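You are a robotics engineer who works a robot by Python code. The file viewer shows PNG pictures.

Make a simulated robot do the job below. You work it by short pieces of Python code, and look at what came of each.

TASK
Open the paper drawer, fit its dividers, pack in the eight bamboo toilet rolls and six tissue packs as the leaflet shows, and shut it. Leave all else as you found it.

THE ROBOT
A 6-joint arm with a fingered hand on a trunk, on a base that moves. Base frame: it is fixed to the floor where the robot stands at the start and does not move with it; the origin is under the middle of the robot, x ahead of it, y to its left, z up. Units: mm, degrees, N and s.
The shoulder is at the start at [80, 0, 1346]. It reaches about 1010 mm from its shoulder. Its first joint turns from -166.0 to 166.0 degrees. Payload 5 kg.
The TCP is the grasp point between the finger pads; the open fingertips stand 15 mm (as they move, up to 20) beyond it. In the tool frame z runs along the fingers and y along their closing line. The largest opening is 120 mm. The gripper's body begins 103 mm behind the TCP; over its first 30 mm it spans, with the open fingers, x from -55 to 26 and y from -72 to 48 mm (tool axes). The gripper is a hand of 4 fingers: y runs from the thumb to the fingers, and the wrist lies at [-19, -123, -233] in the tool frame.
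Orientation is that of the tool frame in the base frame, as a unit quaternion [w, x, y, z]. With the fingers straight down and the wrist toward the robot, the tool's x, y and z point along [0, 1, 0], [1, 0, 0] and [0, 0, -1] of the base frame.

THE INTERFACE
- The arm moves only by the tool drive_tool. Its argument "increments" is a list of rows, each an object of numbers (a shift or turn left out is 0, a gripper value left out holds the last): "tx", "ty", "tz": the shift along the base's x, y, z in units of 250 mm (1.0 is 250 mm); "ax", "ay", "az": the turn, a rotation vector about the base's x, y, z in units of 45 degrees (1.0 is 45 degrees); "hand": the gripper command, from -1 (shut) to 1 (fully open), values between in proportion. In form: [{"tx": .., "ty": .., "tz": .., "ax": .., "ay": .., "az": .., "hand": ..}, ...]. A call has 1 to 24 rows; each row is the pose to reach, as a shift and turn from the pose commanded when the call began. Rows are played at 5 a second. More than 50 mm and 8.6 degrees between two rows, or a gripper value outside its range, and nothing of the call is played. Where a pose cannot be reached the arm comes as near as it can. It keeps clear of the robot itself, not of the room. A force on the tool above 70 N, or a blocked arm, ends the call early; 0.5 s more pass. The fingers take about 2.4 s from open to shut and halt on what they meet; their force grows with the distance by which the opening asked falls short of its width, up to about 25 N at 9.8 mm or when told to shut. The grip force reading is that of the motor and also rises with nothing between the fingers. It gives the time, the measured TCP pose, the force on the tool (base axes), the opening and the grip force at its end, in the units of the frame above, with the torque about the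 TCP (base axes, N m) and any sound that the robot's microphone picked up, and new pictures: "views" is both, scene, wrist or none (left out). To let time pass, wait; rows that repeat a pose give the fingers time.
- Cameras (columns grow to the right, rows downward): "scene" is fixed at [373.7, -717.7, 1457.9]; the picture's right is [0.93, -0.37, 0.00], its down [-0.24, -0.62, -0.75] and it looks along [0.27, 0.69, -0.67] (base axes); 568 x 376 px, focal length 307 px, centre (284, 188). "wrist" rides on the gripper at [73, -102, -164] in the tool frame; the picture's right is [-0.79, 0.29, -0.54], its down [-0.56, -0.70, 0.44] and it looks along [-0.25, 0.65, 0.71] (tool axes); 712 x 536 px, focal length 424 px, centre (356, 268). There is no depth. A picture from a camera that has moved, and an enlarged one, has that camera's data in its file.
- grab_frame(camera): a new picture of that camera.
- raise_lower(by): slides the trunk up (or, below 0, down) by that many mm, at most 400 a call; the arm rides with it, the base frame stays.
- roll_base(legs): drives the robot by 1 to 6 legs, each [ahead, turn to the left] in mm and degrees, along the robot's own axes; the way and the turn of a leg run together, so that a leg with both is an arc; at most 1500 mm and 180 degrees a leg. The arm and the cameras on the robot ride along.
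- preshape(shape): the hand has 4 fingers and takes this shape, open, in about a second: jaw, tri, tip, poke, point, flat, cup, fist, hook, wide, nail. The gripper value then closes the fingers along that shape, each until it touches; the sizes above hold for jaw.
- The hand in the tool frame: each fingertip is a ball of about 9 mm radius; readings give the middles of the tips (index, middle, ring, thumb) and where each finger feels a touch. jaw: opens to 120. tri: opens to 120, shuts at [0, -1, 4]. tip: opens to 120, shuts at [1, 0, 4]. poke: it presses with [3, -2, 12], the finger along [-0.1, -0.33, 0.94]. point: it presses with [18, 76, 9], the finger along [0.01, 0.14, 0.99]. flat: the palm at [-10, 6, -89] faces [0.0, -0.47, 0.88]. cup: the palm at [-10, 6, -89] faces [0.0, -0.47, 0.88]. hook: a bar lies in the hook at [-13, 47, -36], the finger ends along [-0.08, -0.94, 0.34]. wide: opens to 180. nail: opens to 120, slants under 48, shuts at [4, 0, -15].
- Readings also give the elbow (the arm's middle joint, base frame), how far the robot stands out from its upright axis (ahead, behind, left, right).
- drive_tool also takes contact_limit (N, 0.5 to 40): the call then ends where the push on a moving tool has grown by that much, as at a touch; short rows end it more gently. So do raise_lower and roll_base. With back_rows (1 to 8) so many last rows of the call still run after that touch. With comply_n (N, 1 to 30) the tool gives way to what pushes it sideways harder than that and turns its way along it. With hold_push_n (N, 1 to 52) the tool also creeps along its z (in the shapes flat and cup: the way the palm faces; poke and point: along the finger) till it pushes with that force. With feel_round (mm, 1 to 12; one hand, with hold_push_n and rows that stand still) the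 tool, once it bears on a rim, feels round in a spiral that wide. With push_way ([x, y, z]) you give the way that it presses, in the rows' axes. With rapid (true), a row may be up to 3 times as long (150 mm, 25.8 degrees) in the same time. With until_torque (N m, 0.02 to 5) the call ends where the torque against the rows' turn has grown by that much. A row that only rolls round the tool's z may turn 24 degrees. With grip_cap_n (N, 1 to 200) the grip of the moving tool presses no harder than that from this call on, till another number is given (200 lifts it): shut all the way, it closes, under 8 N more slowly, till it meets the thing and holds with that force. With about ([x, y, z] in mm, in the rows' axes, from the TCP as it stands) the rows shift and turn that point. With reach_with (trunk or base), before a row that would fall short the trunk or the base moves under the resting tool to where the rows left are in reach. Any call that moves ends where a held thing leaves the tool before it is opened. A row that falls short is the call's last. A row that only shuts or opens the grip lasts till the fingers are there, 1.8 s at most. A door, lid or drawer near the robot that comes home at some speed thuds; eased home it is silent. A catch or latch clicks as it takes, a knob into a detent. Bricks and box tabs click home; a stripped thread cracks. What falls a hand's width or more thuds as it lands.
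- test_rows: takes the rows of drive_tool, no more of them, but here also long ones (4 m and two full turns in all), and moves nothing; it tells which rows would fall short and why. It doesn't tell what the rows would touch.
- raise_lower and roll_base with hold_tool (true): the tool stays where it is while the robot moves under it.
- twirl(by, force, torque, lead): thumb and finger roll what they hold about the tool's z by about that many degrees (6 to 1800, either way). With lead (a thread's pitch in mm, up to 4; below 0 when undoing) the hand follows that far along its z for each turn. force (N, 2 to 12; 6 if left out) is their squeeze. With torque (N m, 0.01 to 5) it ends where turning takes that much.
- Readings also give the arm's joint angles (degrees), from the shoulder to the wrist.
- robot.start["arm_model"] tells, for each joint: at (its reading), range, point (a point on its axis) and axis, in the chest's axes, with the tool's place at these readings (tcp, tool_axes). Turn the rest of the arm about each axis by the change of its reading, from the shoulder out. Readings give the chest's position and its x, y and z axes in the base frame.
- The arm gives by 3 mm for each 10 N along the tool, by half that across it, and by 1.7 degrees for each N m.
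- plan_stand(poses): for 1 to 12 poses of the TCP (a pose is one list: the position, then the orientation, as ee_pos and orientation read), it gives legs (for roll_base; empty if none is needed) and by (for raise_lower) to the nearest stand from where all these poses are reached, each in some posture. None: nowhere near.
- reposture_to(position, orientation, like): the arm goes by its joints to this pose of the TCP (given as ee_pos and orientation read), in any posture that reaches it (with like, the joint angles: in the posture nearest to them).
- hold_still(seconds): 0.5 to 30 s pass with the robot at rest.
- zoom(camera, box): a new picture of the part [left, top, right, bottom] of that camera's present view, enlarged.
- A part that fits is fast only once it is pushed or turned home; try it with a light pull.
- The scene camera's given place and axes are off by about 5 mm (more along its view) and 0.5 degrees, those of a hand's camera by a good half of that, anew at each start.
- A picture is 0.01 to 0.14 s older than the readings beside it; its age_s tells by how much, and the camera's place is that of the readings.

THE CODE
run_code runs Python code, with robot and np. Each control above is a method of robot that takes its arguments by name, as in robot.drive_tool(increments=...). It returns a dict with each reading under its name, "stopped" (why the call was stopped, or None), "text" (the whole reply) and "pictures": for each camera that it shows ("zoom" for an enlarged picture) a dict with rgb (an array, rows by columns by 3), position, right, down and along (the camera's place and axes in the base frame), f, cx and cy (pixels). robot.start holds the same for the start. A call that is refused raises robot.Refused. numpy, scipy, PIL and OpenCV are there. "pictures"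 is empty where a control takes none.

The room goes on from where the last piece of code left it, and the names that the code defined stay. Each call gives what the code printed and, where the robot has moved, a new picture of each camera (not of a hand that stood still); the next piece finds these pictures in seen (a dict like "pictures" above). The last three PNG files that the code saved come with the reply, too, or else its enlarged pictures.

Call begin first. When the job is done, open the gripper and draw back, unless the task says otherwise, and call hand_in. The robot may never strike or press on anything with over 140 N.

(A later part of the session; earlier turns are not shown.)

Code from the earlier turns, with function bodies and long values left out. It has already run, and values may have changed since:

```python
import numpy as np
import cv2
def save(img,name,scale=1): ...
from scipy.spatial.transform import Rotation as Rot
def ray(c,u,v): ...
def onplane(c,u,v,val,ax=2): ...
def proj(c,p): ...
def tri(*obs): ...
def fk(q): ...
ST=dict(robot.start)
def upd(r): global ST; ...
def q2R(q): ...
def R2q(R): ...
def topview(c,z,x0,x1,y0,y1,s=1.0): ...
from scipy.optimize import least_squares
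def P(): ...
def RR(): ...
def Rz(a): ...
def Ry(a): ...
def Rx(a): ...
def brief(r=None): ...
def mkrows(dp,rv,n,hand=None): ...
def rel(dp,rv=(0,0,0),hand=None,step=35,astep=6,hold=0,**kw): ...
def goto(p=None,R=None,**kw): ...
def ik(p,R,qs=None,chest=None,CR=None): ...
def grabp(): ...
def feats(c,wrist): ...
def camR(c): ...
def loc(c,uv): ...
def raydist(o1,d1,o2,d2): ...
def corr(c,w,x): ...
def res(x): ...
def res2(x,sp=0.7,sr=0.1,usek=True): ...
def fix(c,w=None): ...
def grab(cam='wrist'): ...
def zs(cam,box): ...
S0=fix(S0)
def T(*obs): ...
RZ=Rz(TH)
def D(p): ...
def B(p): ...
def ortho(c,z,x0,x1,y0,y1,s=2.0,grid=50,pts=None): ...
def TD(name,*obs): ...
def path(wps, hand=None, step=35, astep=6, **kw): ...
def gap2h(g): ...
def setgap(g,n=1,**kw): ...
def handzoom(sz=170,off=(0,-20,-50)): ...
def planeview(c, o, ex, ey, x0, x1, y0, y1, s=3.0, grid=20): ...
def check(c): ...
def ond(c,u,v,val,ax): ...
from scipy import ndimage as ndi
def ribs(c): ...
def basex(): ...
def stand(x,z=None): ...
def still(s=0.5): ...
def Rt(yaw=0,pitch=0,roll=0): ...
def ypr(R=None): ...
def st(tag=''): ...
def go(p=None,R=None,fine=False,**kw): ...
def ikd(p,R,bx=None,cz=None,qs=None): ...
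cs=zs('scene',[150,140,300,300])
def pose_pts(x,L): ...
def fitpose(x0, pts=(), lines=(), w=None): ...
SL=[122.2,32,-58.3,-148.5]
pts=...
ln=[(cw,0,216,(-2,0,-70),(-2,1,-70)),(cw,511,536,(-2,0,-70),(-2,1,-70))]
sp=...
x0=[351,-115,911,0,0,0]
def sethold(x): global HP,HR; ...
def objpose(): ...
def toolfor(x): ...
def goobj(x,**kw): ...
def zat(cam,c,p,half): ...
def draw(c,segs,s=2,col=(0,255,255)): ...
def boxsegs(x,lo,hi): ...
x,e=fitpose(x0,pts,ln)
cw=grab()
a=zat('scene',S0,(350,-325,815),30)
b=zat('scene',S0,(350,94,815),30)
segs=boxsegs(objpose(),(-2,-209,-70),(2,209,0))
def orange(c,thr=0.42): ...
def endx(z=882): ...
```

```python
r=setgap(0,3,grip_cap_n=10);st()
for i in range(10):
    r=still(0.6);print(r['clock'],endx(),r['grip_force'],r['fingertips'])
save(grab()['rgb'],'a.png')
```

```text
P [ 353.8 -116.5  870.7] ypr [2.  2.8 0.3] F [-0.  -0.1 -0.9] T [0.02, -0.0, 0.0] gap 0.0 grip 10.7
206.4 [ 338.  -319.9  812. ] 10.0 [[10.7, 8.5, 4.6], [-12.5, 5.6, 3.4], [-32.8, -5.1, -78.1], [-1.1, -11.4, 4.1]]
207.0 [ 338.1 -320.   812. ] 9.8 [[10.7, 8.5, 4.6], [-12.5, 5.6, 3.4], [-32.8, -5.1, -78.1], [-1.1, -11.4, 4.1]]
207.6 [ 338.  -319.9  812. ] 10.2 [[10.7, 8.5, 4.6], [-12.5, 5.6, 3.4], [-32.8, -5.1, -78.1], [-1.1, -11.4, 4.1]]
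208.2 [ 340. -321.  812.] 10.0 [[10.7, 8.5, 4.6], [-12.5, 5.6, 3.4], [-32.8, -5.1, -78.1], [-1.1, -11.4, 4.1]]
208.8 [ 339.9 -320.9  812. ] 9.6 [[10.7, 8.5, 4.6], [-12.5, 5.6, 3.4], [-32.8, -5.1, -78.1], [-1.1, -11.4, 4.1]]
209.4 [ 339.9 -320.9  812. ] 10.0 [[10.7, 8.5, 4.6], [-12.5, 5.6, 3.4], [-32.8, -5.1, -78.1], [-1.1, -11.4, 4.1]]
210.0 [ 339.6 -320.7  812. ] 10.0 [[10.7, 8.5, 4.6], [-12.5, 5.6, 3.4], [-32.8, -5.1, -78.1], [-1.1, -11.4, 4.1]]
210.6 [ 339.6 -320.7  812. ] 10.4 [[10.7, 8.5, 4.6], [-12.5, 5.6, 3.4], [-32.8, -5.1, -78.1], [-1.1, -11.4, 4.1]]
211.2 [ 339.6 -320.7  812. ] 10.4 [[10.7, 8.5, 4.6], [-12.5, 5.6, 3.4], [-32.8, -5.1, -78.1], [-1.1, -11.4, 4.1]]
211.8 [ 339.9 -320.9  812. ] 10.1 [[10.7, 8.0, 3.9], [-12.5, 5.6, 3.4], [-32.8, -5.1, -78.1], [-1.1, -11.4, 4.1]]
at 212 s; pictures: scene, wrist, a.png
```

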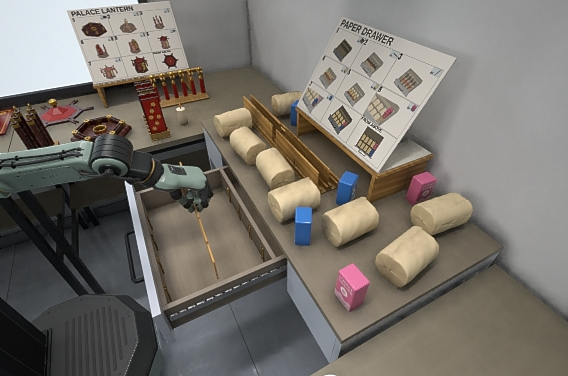

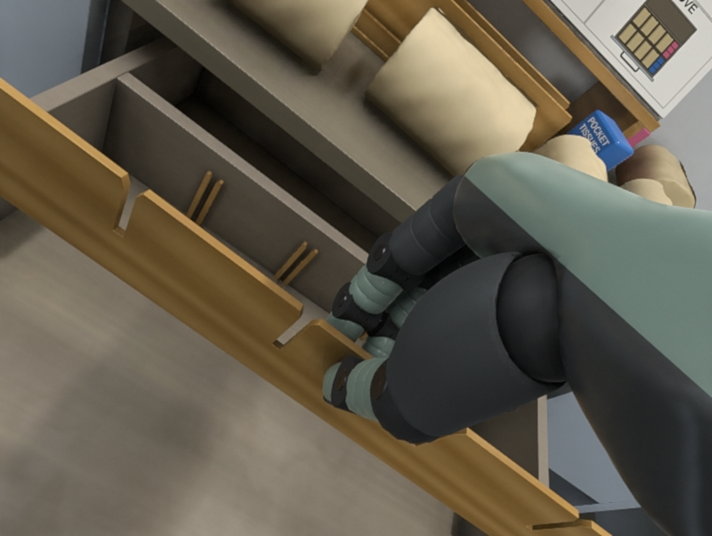

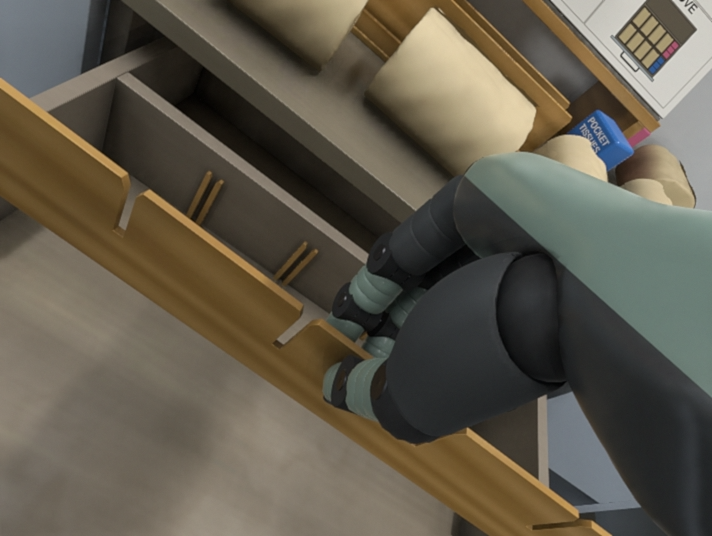

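```python
def crosspoly():
    p=[(209,-70),(209,-1),(208,0)]
    for s in SL: p+=[(s+4.9,0),(s+2.5,-3.5),(s+2.5,-35),(s-2.5,-35),(s-2.5,-3.5),(s-4.9,0)]
    return np.array(p+[(-208,0),(-209,-1),(-209,-70)],float)
def prism_edges(poly,t=2):
    E=[];n=len(poly)
    for i in range(n):
        a,b=poly[i],poly[(i+1)%n]
        for x in (-t,t): E.append((np.r_[x,a],np.r_[x,b]))
        E.append((np.r_[-t,a],np.r_[t,a]))
    return E
def silmask(c,x,poly,t=2,S=4):
    H,W=c['rgb'].shape[:2];m=np.zeros((H*S,W*S),np.uint8)
    f=proj(c,pose_pts(x,np.c_[np.full(len(poly),-t),poly]));b=proj(c,pose_pts(x,np.c_[np.full(len(poly),t),poly]))
    I=lambda p:np.round((np.array(p)*S-0.5)*4).astype(np.int32)
    cv2.fillPoly(m,[I(f)],1,8,2);cv2.fillPoly(m,[I(b)],1,8,2)
    for i in range(len(poly)):
        j=(i+1)%len(poly);cv2.fillPoly(m,[I([f[i],f[j],b[j],b[i]])],1,8,2)
    return m
def samp(im,uv,order=1): return ndi.map_coordinates(im,[uv[...,1]-.5,uv[...,0]-.5],order=order,mode='nearest')
def edgeobs(c,x,poly,rng,thr=0.42):
    H,W=c['rgb'].shape[:2];m=silmask(c,x,poly);og=c.setdefault('og',ndi.gaussian_filter(orange(c),0.7));out=[]
    for A,Bq in prism_edges(poly):
        L=np.linalg.norm(Bq-A);n=max(1,int(L/4)) if L>3 else 0
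        if not n: continue
        ts=(np.arange(n)+.5)/n;pw=pose_pts(x,A+ts[:,None]*(Bq-A));uv=proj(c,pw)
        d=np.diff(proj(c,pose_pts(x,[A,Bq])),axis=0)[0]
        if np.linalg.norm(d)<3: continue
        nn=np.array([-d[1],d[0]])/np.linalg.norm(d)
        for p,w in zip(uv,pw):
            if not(3<p[0]<W-3 and 3<p[1]<H-3): continue
            a=m[int((p[1]+nn[1]*.6)*4),int((p[0]+nn[0]*.6)*4)];b=m[int((p[1]-nn[1]*.6)*4),int((p[0]-nn[0]*.6)*4)]
            if a==b: continue
            o=nn if b else -nn
            R=rng*c['f']/np.linalg.norm(w-c['position'])+2
            s=np.arange(-R,R,0.25);q=p+s[:,None]*o
            v=samp(og,q);k=np.nonzero((v[:-1]>thr)&(v[1:]<=thr))[0]
            k=[i for i in k if 1<q[i,0]<W-1 and 1<q[i,1]<H-1]
            if not k: continue
            i=min(k,key=lambda i:abs(s[i]))
            vi,vo=samp(og,np.array([q[i]-2*o,q[i]+2.5*o]))
            if vi<0.5 or vo>0.36: continue
            out.append((c,*(q[i]+o*0.25*(v[i]-thr)/(v[i]-v[i+1])),A,Bq))
    return out
def fitlines(x0,obs,w,fs=0.4,xp=None):
    O=np.array([ray(c,u,v)[0] for c,u,v,_,_ in obs]);Dd=np.array([ray(c,u,v)[1] for c,u,v,_,_ in obs]);A=np.array([o[3] for o in obs]);Bq=np.array([o[4] for o in obs])
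    xp=x0 if xp is None else xp
    def f(x):
        a=pose_pts(x,A);b=pose_pts(x,Bq);n=np.cross(Dd,b-a)
        return np.r_[(n*(a-O)).sum(1)/np.linalg.norm(n,axis=1),(x-xp)*w]
    s=least_squares(f,x0,loss='cauchy',f_scale=fs);return s.x,s.fun[:len(obs)]
def track(cs_,x,poly,rngs=(12,8,4,2,1.2),w=0.1):
    x=np.array(x,float);xp=x.copy()
    for rg in rngs:
        obs=sum([edgeobs(c,x,poly,rg) for c in cs_],[])
        x,e=fitlines(x,obs,w,max(0.3,rg/4),xp)
    return x,len(obs),round(float(np.median(abs(e))),2)
def prismsegs(x,poly): return [pose_pts(x,[a,b]) for a,b in prism_edges(poly)]
CP=crosspoly()
cw=grab();cs1=zat('scene',S0,(350,-270,840),40);cs2=zat('scene',S0,(350,60,860),30)
xg=objpose()+[0,0,0,-3,0,0]
np.set_printoptions(precision=2)
xw=track([cw],xg,CP);print(xw)
xa=track([cw,cs1,cs2],xw[0],CP,(6,4,2,1.2));print(xa)
save(draw(cw,prismsegs(xw[0],CP),1.8),'a.png');save(np.hstack([draw(cs1,prismsegs(xw[0],CP),1.3),draw(cs2,prismsegs(xw[0],CP),1.3)]),'b.png')
```

```text
(array([ 350.46, -116.07,  884.6 ,   -2.99,   -0.95,   -0.29]), 140, 0.11)
(array([ 351.61, -116.25,  883.11,   -3.21,   -0.61,   -0.68]), 196, 0.14)
at 212 s; pictures: a.png, b.png
```

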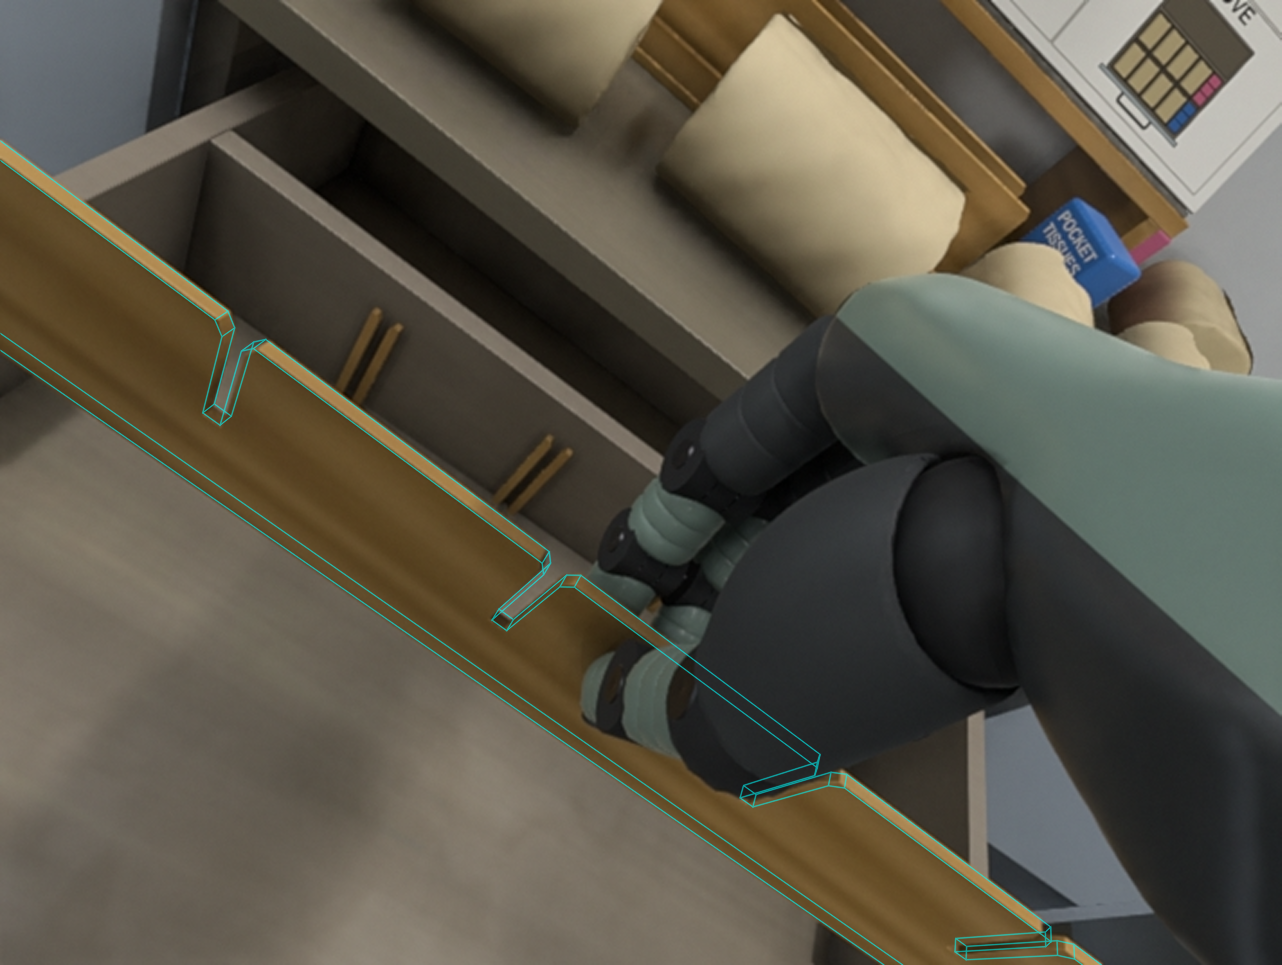

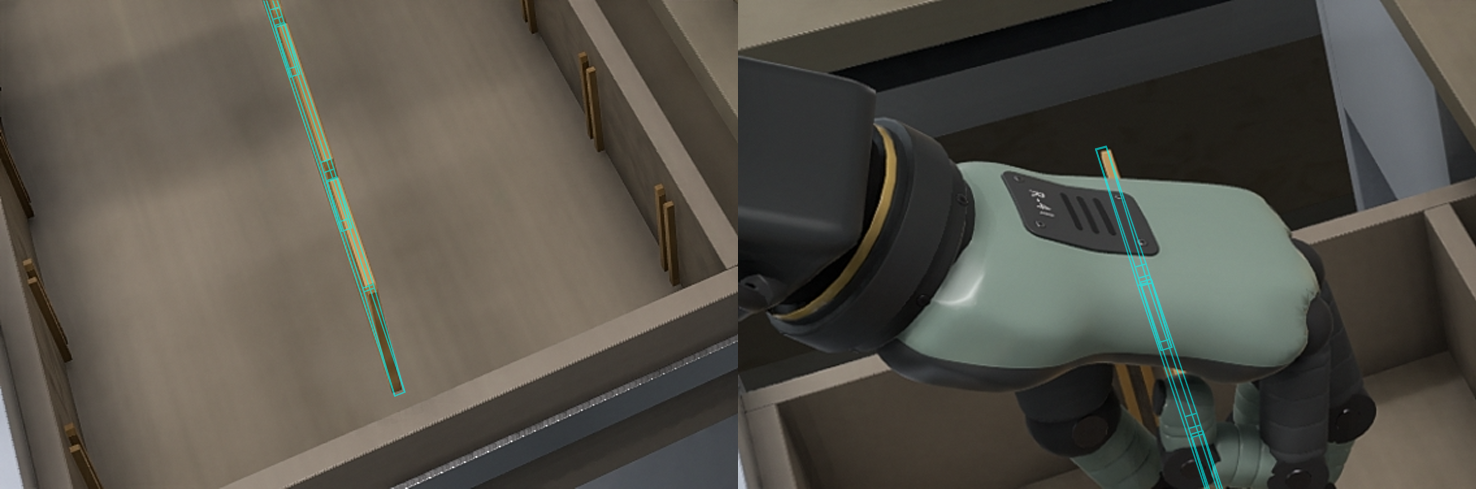

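```python
def measC(show=False):
    global cw,cs1,cs2
    x=objpose();cw=grab();cs1=zat('scene',S0,(350,-270,x[2]-40),40);cs2=zat('scene',S0,(350,60,x[2]-20),30)
    x1=track([cw],x,CP,(10,6,3,1.5))[0]
    x,n,e=track([cw,cs1,cs2],x1,CP,(4,2,1.2));sethold(x)
    print('obj',x,n,e,'ends',D(pose_pts(x,(0,209,-70))),D(pose_pts(x,(0,-209,-70))))
    return x
sethold(xa[0])
for i in range(3):
    goobj([350.6,-115.3,880,0,0,0],step=4,astep=1);still();x=measC()
r=goobj([350.6,-115.3,863,0,0,0],step=1.5,contact_limit=1.6);still();st();x=measC()
save(np.hstack([cs1['rgb'],cs2['rgb']]),'b.png',1.3)
```

```text
obj [ 350.12 -116.04  881.64    0.52   -0.25    0.3 ] 183 0.13 ends [348.53  93.33 812.74] [ 352.31 -324.65  810.53]
obj [ 350.97 -115.81  876.95    0.02    0.08    0.28] 192 0.14 ends [350.79  93.53 807.97] [ 350.95 -324.47  805.92]
obj [ 350.33 -115.95  881.11    0.07    0.16    0.31] 194 0.13 ends [349.87  93.42 812.23] [ 350.4  -324.57  809.99]
!! P [ 352.   -114.75  858.9 ] ypr [4.85 2.32 0.43] F [ 0.38 -0.24  0.5 ] T [0.01, 0.03, 0.0] gap 0.0 grip 10.0 | stopped in row 10: the force on the tool changed by as much as was asked; the commanded pose now lies on the row's line, as far along as the tool got
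 P [ 351.73 -114.42  859.  ] ypr [4.85 2.32 0.43] F [ 0.48 -1.89 -0.39] T [-0.04, 0.01, 0.0] gap 0.0 grip 10.3
obj [ 349.99 -114.19  870.62    0.11   -0.44    0.87] 181 0.11 ends [350.1   95.85 803.82] [ 350.96 -322.1   797.45]
at 219 s; pictures: scene, wrist, b.png
```

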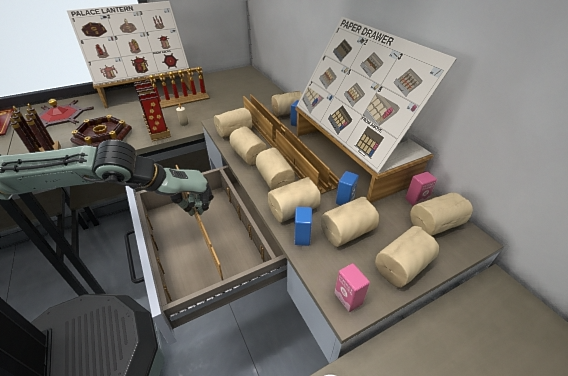

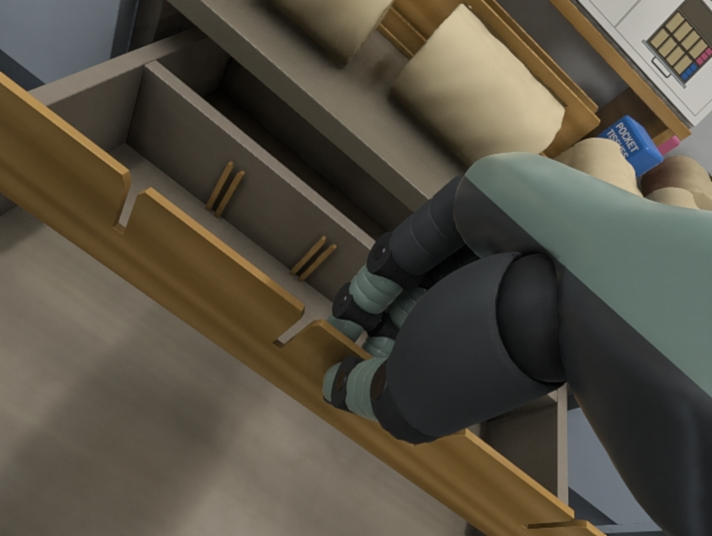

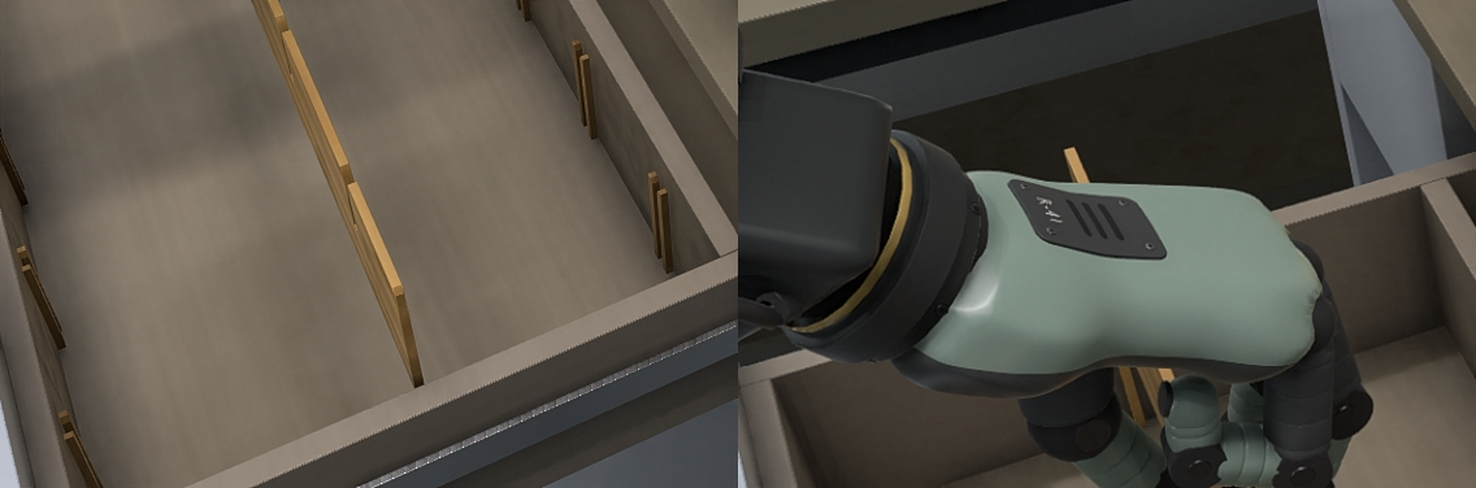

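```python
rel(B((0.3,-2,0.5)),step=0.6);still();st();x=measC()
r=rel((0,0,-5),step=1,contact_limit=2);still();st();x=measC()
save(np.hstack([cs1['rgb'],cs2['rgb']]),'b.png',1.3)
```

```text
P [ 351.98 -115.86  859.1 ] ypr [4.85 2.23 0.36] F [-0.04 -0.1  -0.99] T [0.0, 0.01, -0.02] gap 0.0 grip 10.1
obj [ 350.34 -117.58  871.99   -0.22   -0.47   -0.08] 189 0.12 ends [351.72  91.31 801.7 ] [ 350.11 -326.68  802.28]
 P [ 353.45 -116.22  855.5 ] ypr [4.85 2.32 0.43] F [-0.36  0.51 -0.56] T [-0.02, 0.0, 0.02] gap 0.0 grip 10.0
obj [ 350.6  -116.79  867.62   -0.18   -0.52    0.03] 182 0.1 ends [351.9   92.24 797.72] [ 350.58 -325.75  797.52]
at 222 s; pictures: scene, wrist, b.png
```

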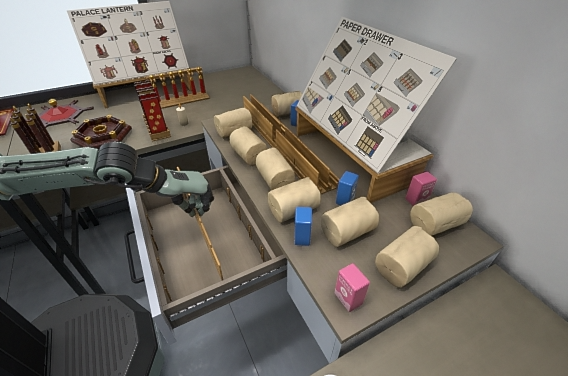

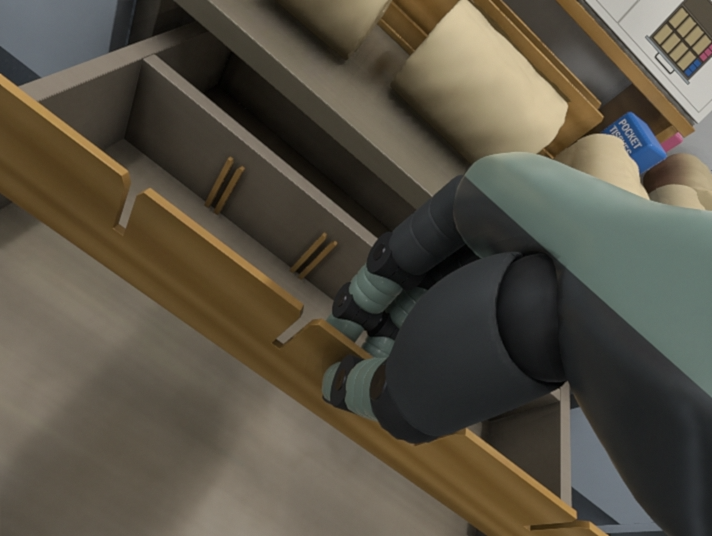

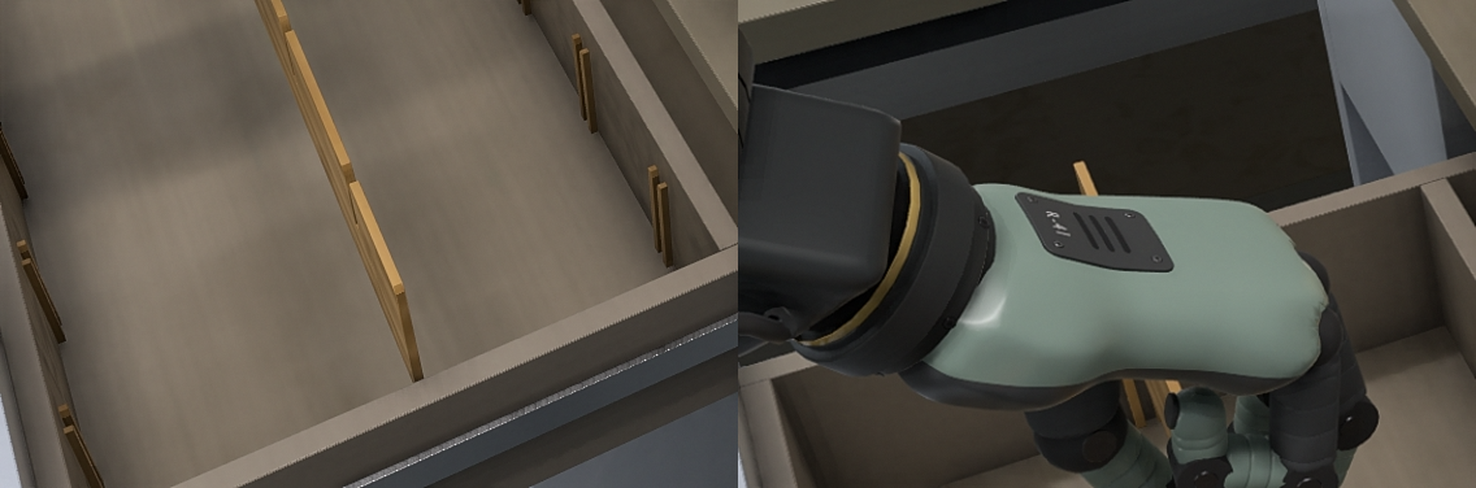

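```python
r=rel(B((-0.3,0,-8)),step=1.5,contact_limit=2);still();st();x=measC()
r=rel(B((0,0,-14)),step=1,contact_limit=2);still();st();x=measC()
save(np.hstack([cs1['rgb'],zat('scene',S0,(350,94,780),30)['rgb']]),'b.png',1.3)
```

```text
P [ 354.45 -116.32  847.  ] ypr [4.85 2.32 0.43] F [ 0.04 -0.01 -0.51] T [0.0, 0.0, -0.01] gap 0.0 grip 10.1
obj [ 350.71 -117.5   858.23   -0.27   -0.26   -0.25] 179 0.11 ends [352.04  91.19 787.32] [ 350.02 -326.8   789.14]
 P [ 353.15 -116.19  833.6 ] ypr [4.85 2.32 0.43] F [ 0.15  0.04 -1.26] T [0.02, -0.0, 0.0] gap 0.0 grip 9.8
obj [ 350.29 -116.25  844.8     0.12   -0.55    0.37] 168 0.08 ends [350.5   93.2  776.16] [ 351.43 -324.79  773.44]
at 228 s; pictures: scene, wrist, b.png
```

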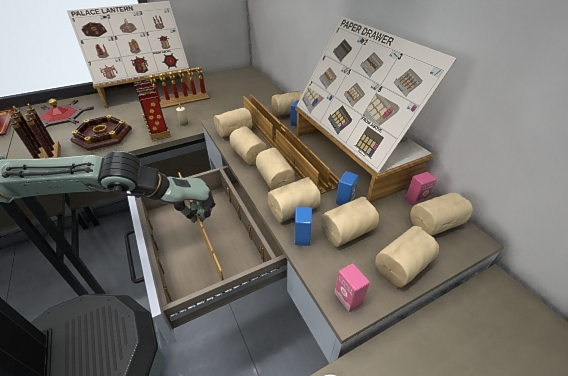

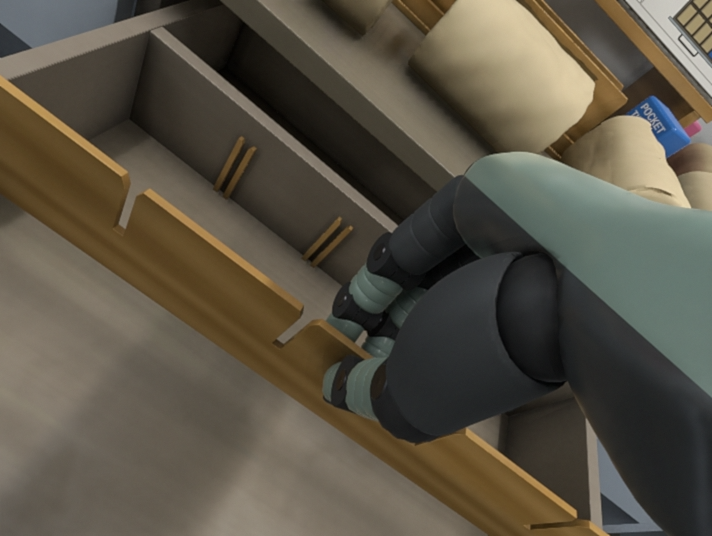

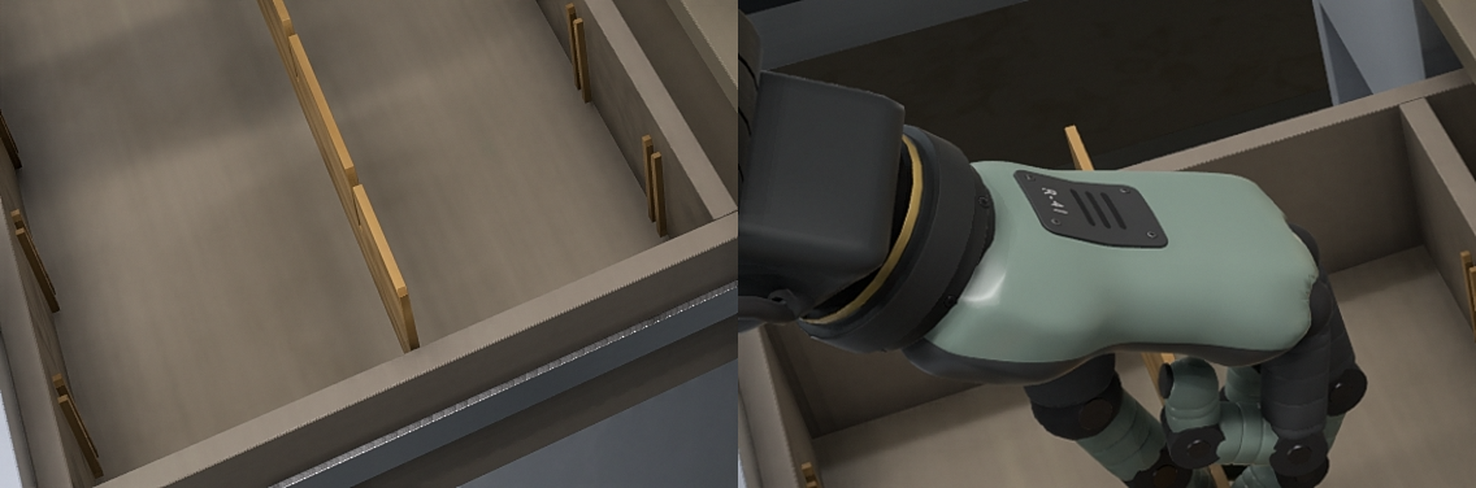

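```python
r=rel(B((0,0,-36)),step=3,contact_limit=3);still();st();x=measC()
if not r['stopped']:
    r=rel(B((0,0,-18)),step=1,contact_limit=3);still();st();x=measC()
```

```text
P [ 353.06 -115.17  817.5 ] ypr [4.85 2.32 0.43] F [-0.11  0.18 -0.58] T [0.0, 0.01, -0.01] gap 0.0 grip 10.1
obj [ 349.86 -116.08  829.38    0.05   -0.54   -0.22] 164 0.06 ends [350.34  92.65 758.59] [ 350.71 -325.35  760.18]
at 230 s; pictures: scene, wrist, 313_zoom.png, 314_zoom.png
```

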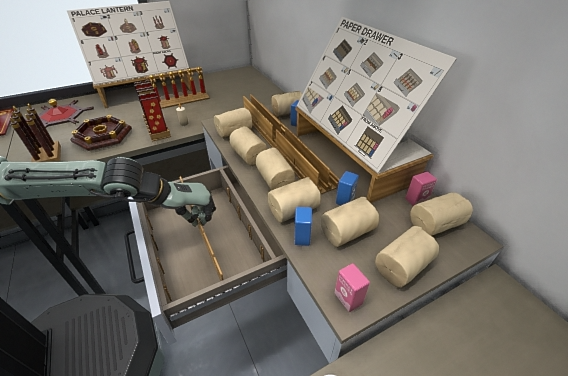

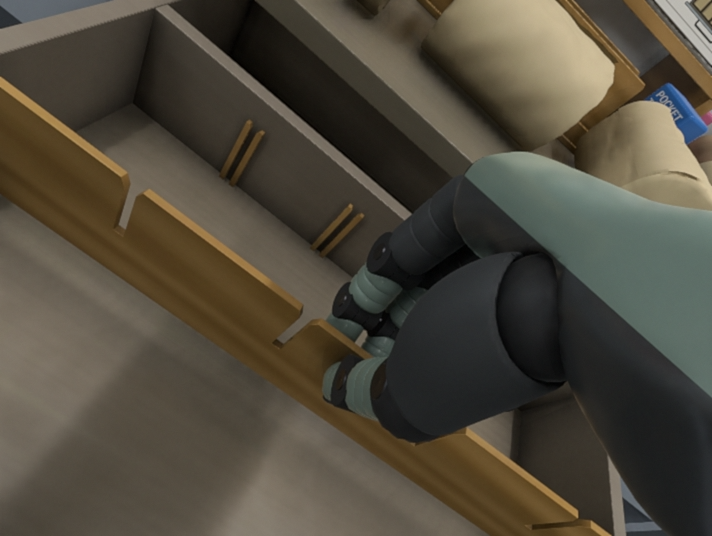

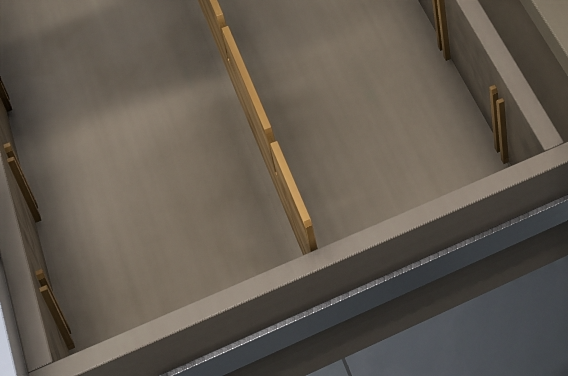

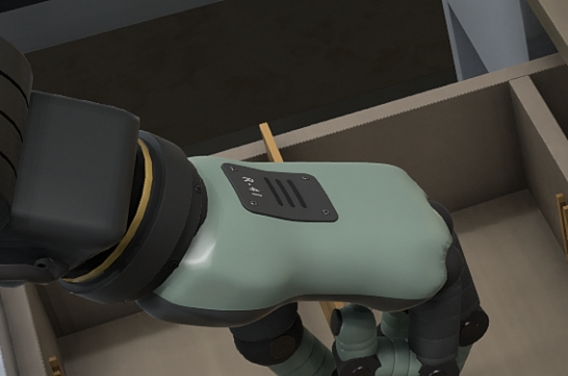

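```python
for i in range(4):
    r=rel(B((0,0,-20)),step=1.2,contact_limit=3.5);print(r['stopped']);still();st();x=measC()
    if r['stopped'] and D(ST['mean force'])[2]>1: break
```

```text
stopped in row 8: the force on the tool changed by as much as was asked; the commanded pose now lies on the row's line, as far along as the tool got
 P [ 352.89 -114.85  808.5 ] ypr [5.01 2.32 0.43] F [-0.19  3.27 -0.11] T [-0.03, 0.01, -0.02] gap 0.0 grip 10.2
obj [ 350.71 -115.61  819.98   -0.24   -0.44   -2.14] 169 0.06 ends [352.18  90.62 742.21] [ 350.3  -327.08  757.85]
None
 P [ 352.45 -116.21  789.8 ] ypr [4.85 2.32 0.43] F [ 0.27  0.08 -0.96] T [0.02, 0.02, -0.01] gap 0.0 grip 9.7
obj [ 350.84 -115.39  800.53   -0.41   -0.32   -2.14] 160 0.08 ends [352.75  90.84 722.76] [ 349.67 -326.86  738.4 ]
stopped in row 8: the force on the tool changed by as much as was asked; the commanded pose now lies on the row's line, as far along as the tool got
 P [ 352.89 -115.86  784.9 ] ypr [4.85 2.32 0.43] F [-0.07  0.38  0.17] T [0.01, 0.03, 0.02] gap 0.0 grip 10.1
obj [ 350.88 -116.68  796.19   -0.43   -0.14   -0.55] 169 0.11 ends [352.64  91.63 724.19] [ 349.46 -326.34  728.2 ]
stopped in row 4: the force on the tool changed by as much as was asked; the commanded pose now lies on the row's line, as far along as the tool got
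 P [ 353.17 -115.99  784.8 ] ypr [4.85 2.23 0.36] F [0.36 0.08 0.51] T [-0.01, -0.02, -0.01] gap 0.0 grip 10.7
obj [ 351.18 -116.86  796.02   -0.4    -0.02   -0.47] 169 0.11 ends [352.65  91.56 724.32] [ 349.74 -326.41  727.72]
at 242 s; pictures: scene, wrist, 330_zoom.png, 334_zoom.png, 335_zoom.png
```

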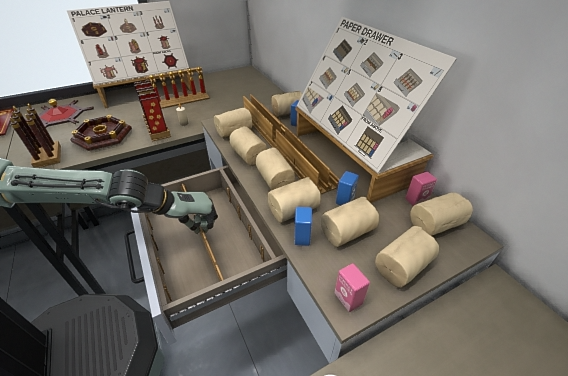

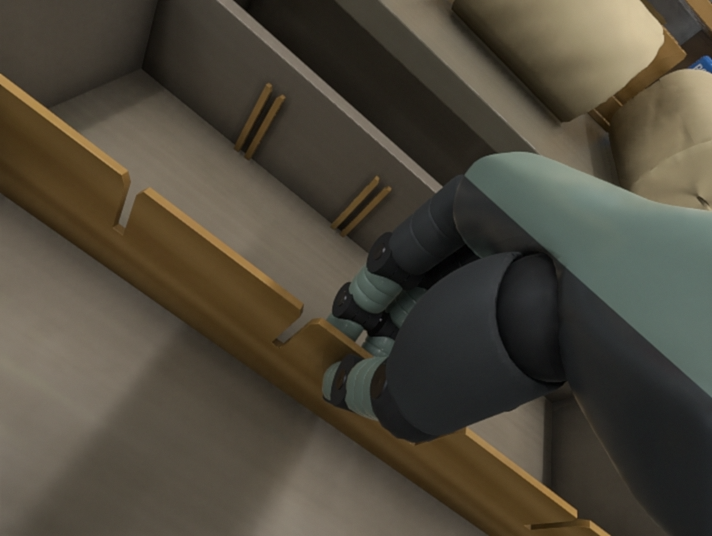

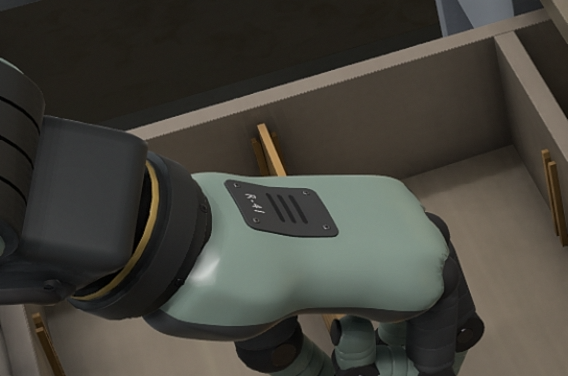

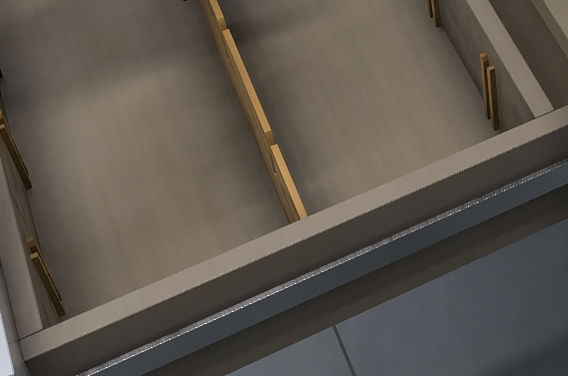

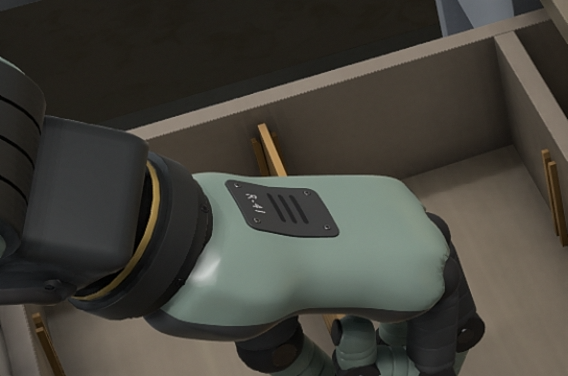

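```python
setgap(16,2);st()
rel((0,0,40),step=6,contact_limit=3);st()
go((360,-150,960),Rt(-30,-15),hand=1);still()
c=grab();a=zat('wrist',c,(350,-324,780),45)
b=zat('scene',S0,(350,94,780),20)
save(a['rgb'],'a.png');save(b['rgb'],'b.png')
```

```text
P [ 353.17 -115.99  784.7 ] ypr [4.85 2.32 0.43] F [ 0.02 -0.12  0.32] T [0.01, 0.01, -0.01] gap 16.7 grip 0.1
 P [ 353.19 -115.89  824.5 ] ypr [4.85 2.32 0.43] F [ 0.52  0.15 -0.4 ] T [0.01, 0.02, 0.02] gap 16.7 grip 0.1
at 248 s; pictures: scene, wrist, a.png, b.png
```

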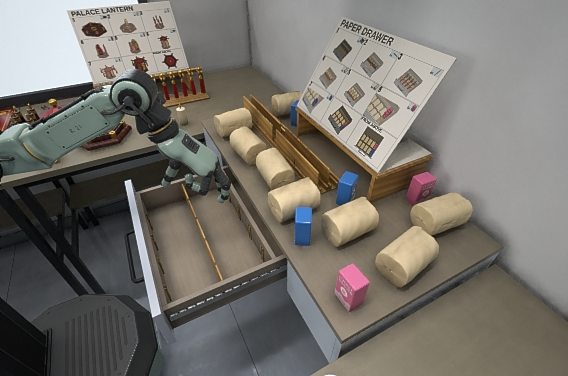

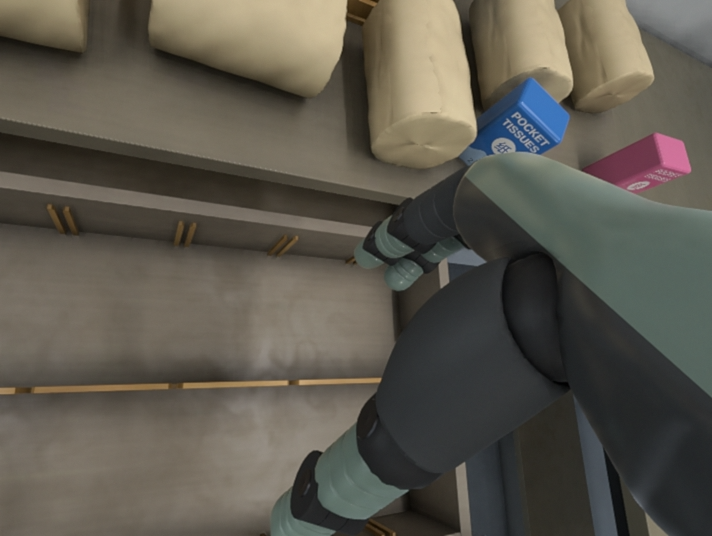

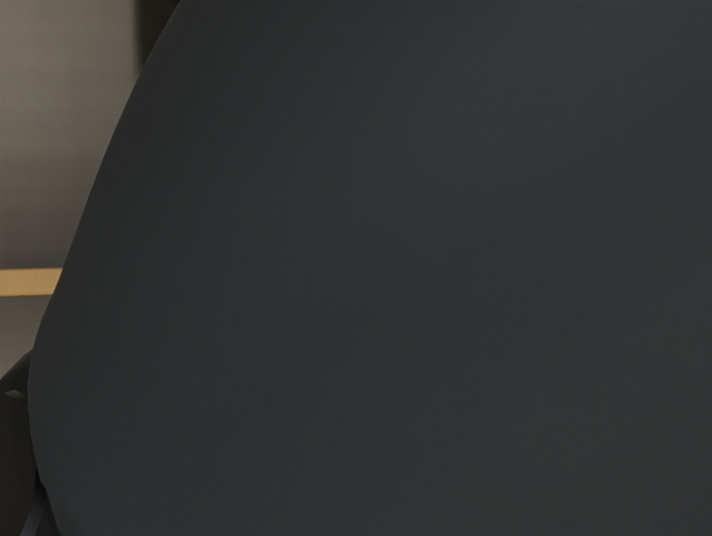

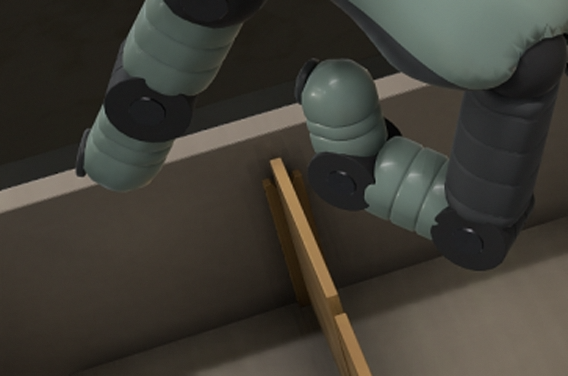

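```python
go((380,-330,960),Rt(-30,-15),hand=1);still()
c=grab();a=zat('wrist',c,(350,-324,780),45);save(a['rgb'],'a.png')
np.set_printoptions(precision=1)
for bx,cz in [(-210,1545),(-150,1545)]:
  for yaw in (-90,90):
    for y in (6,-264):
      for z in (785,900,1030):
        q=np.array([10,20,0,80,10,-70,-10.])
        for a_ in (0.3,0.6,1): q,e,el,er=ikd((350,y,z),Rt(yaw*a_,3),bx,cz,q)
        print(bx,yaw,y,z,q,e,er)
```

```text
-210 -90 6 785 [-16.9  21.5   0.   45.3 -38.3 -82.7 117.6] 0.0 [ 177.2   54.6 -364.6]
-210 -90 6 900 [ -16.9   14.9    0.    75.6  -38.8 -101.3  102.9] 0.0 [ 136.1   41.9 -383.5]
-210 -90 6 1030 [ -16.9   15.2    0.    96.3  -43.8 -115.    88.2] 9.3 [ 137.8   42.5 -382.8]
-210 -90 -264 785 [ 15.7  20.7   0.   46.7 -44.  -63.   93.8] 0.0 [ 173.3  -48.1 -367.4]
-210 -90 -264 900 [ 15.7  14.3   0.   76.5 -38.9 -80.7  77.5] 0.0 [ 133.3  -36.9 -385. ]
-210 -90 -264 1030 [ 15.7  16.    0.   96.1 -38.7 -97.4  64.2] 0.0 [ 143.8  -39.9 -380.9]
-210 90 6 785 [  14.5   30.7    0.    29.3   40.   -75.8 -120.1] 0.0 [ 233.7  -59.7 -330.4]
-210 90 6 900 [  14.5   20.3    0.    67.7   38.9  -97.6 -102.4] 0.0 [ 172.3  -44.  -368.4]
-210 90 6 1030 [  14.5   21.1    0.    88.4   43.  -113.9  -87.8] 0.0 [ 177.2  -45.3 -365.9]
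-210 90 -264 785 [  38.1   43.5    0.    11.9   30.6  -72.6 -140.9] 51.5 [ 243.3 -189.1 -269. ]
-210 90 -264 900 [  38.7   51.2    0.    11.9   30.2  -88.9 -136. ] 7.9 [ 267.6 -212.5 -224.8]
-210 90 -264 1030 [  38.7   43.4    0.    48.3   34.4 -115.  -119.3] 12.5 [ 240.9 -191.7 -269.3]
-150 -90 6 785 [-19.3  10.7   0.   61.4 -37.3 -88.2 116.1] 0.0 [ 107.4   38.  -392.9]
-150 -90 6 900 [ -19.3    6.4    0.    87.   -38.9 -105.   103. ] 0.0 [  79.2   28.  -400.3]
-150 -90 6 1030 [ -19.2    5.5    0.   108.3  -44.4 -115.    88.2] 21.6 [  73.2   25.8 -401.6]
-150 -90 -264 785 [ 17.9  10.    0.   62.4 -42.4 -65.3  88.2] 0.0 [ 103.8  -33.1 -394.3]
-150 -90 -264 900 [ 17.9   5.8   0.   87.8 -38.3 -81.5  74. ] 0.0 [  75.9  -24.2 -401.2]
-150 -90 -264 1030 [ 17.9   8.3   0.  106.7 -38.3 -98.4  60.8] 0.0 [  92.3  -29.4 -397.4]
-150 90 6 785 [  16.4   16.6    0.    53.1   38.3  -84.4 -115.2] 0.0 [ 147.1  -42.8 -379.3]
-150 90 6 900 [  16.4   11.2    0.    80.7   39.1 -101.9 -101.3] 0.0 [ 112.7  -32.7 -391.9]
-150 90 6 1030 [  16.5   11.7    0.   101.2   44.2 -115.   -86.5] 11.5 [ 115.7  -33.9 -390.9]
-150 90 -264 785 [  42.    41.9    0.    11.9   28.7  -77.4 -143.7] 29.5 [ 224.3 -200.4 -277.3]
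-150 90 -264 900 [  42.3   35.9    0.    41.6   29.5 -104.8 -131.5] 0.0 [ 200.2 -181.1 -307.3]
-150 90 -264 1030 [  42.7   31.6    0.    66.7   36.7 -115.  -116.6] 50.9 [ 181.5 -166.3 -326.7]
at 250 s; pictures: scene, wrist, a.png
```

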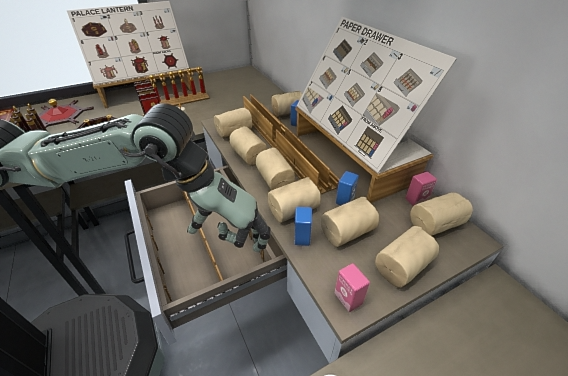

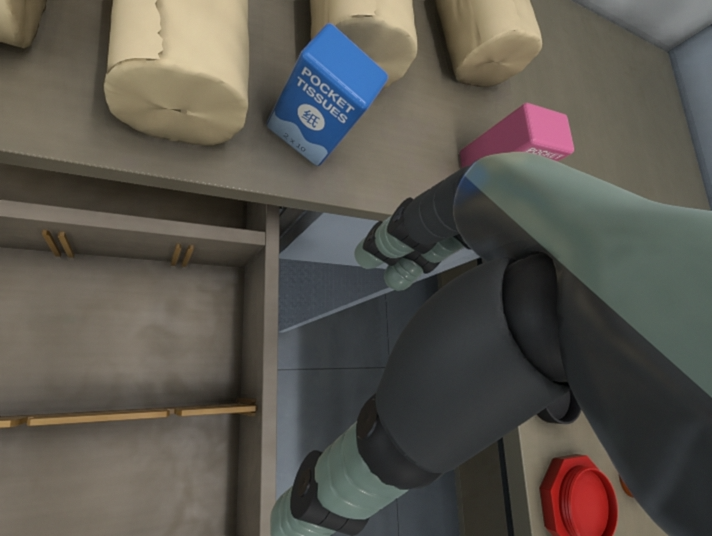

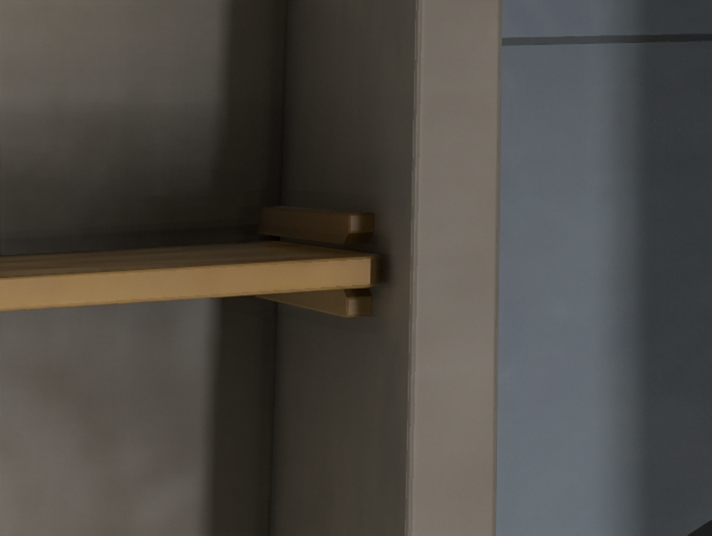

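```python
def longpoly(L=131):
    return np.array([(L,-70),(L,-1),(L-1,0),(-L+1,0),(-L,-1),(-L,-70),(-4.9,-70),(-2.5,-66.5),(-2.5,-35),(2.5,-35),(2.5,-66.5),(4.9,-70)],float)
LP=longpoly()
def hoverL(x,y):
    go((430,max(min(y,50),-150),1040),Rt(0,4),hand=gap2h(14))
    stand(-60,1480)
    go((x,y,1010),Rt(0,4))
    go((x,y,960),Rt(0,4),fine=True,step=15);st()
    c=grab();save(ortho(c,934,x-70,x+70,y-170,y+190,3.8,10),'a.png');return c
def pickL(x,y):
    r=go((x,y,924),Rt(0,4),contact_limit=2.5,step=4);st()
    assert not r['stopped']
    setgap(0,3,grip_cap_n=10);still();st();print(ST['fingertips'])
    p=D(P())
    r=rel((0,0,30),step=4,contact_limit=5);st();assert not r['stopped']
    r=rel((0,0,85),step=12);still();st();return p
c=hoverL(719,-116)
save(handzoom(110,(0,0,0))['rgb'],'b.png',1.5)
```

```text
P [ 720.  -115.6  959.1] ypr [-0.2  3.7 -0.2] F [-0.1 -0.1  0. ] T [-0.02, -0.04, 0.02] gap 13.3 grip 0.0
at 259 s; pictures: scene, wrist, a.png, b.png
```

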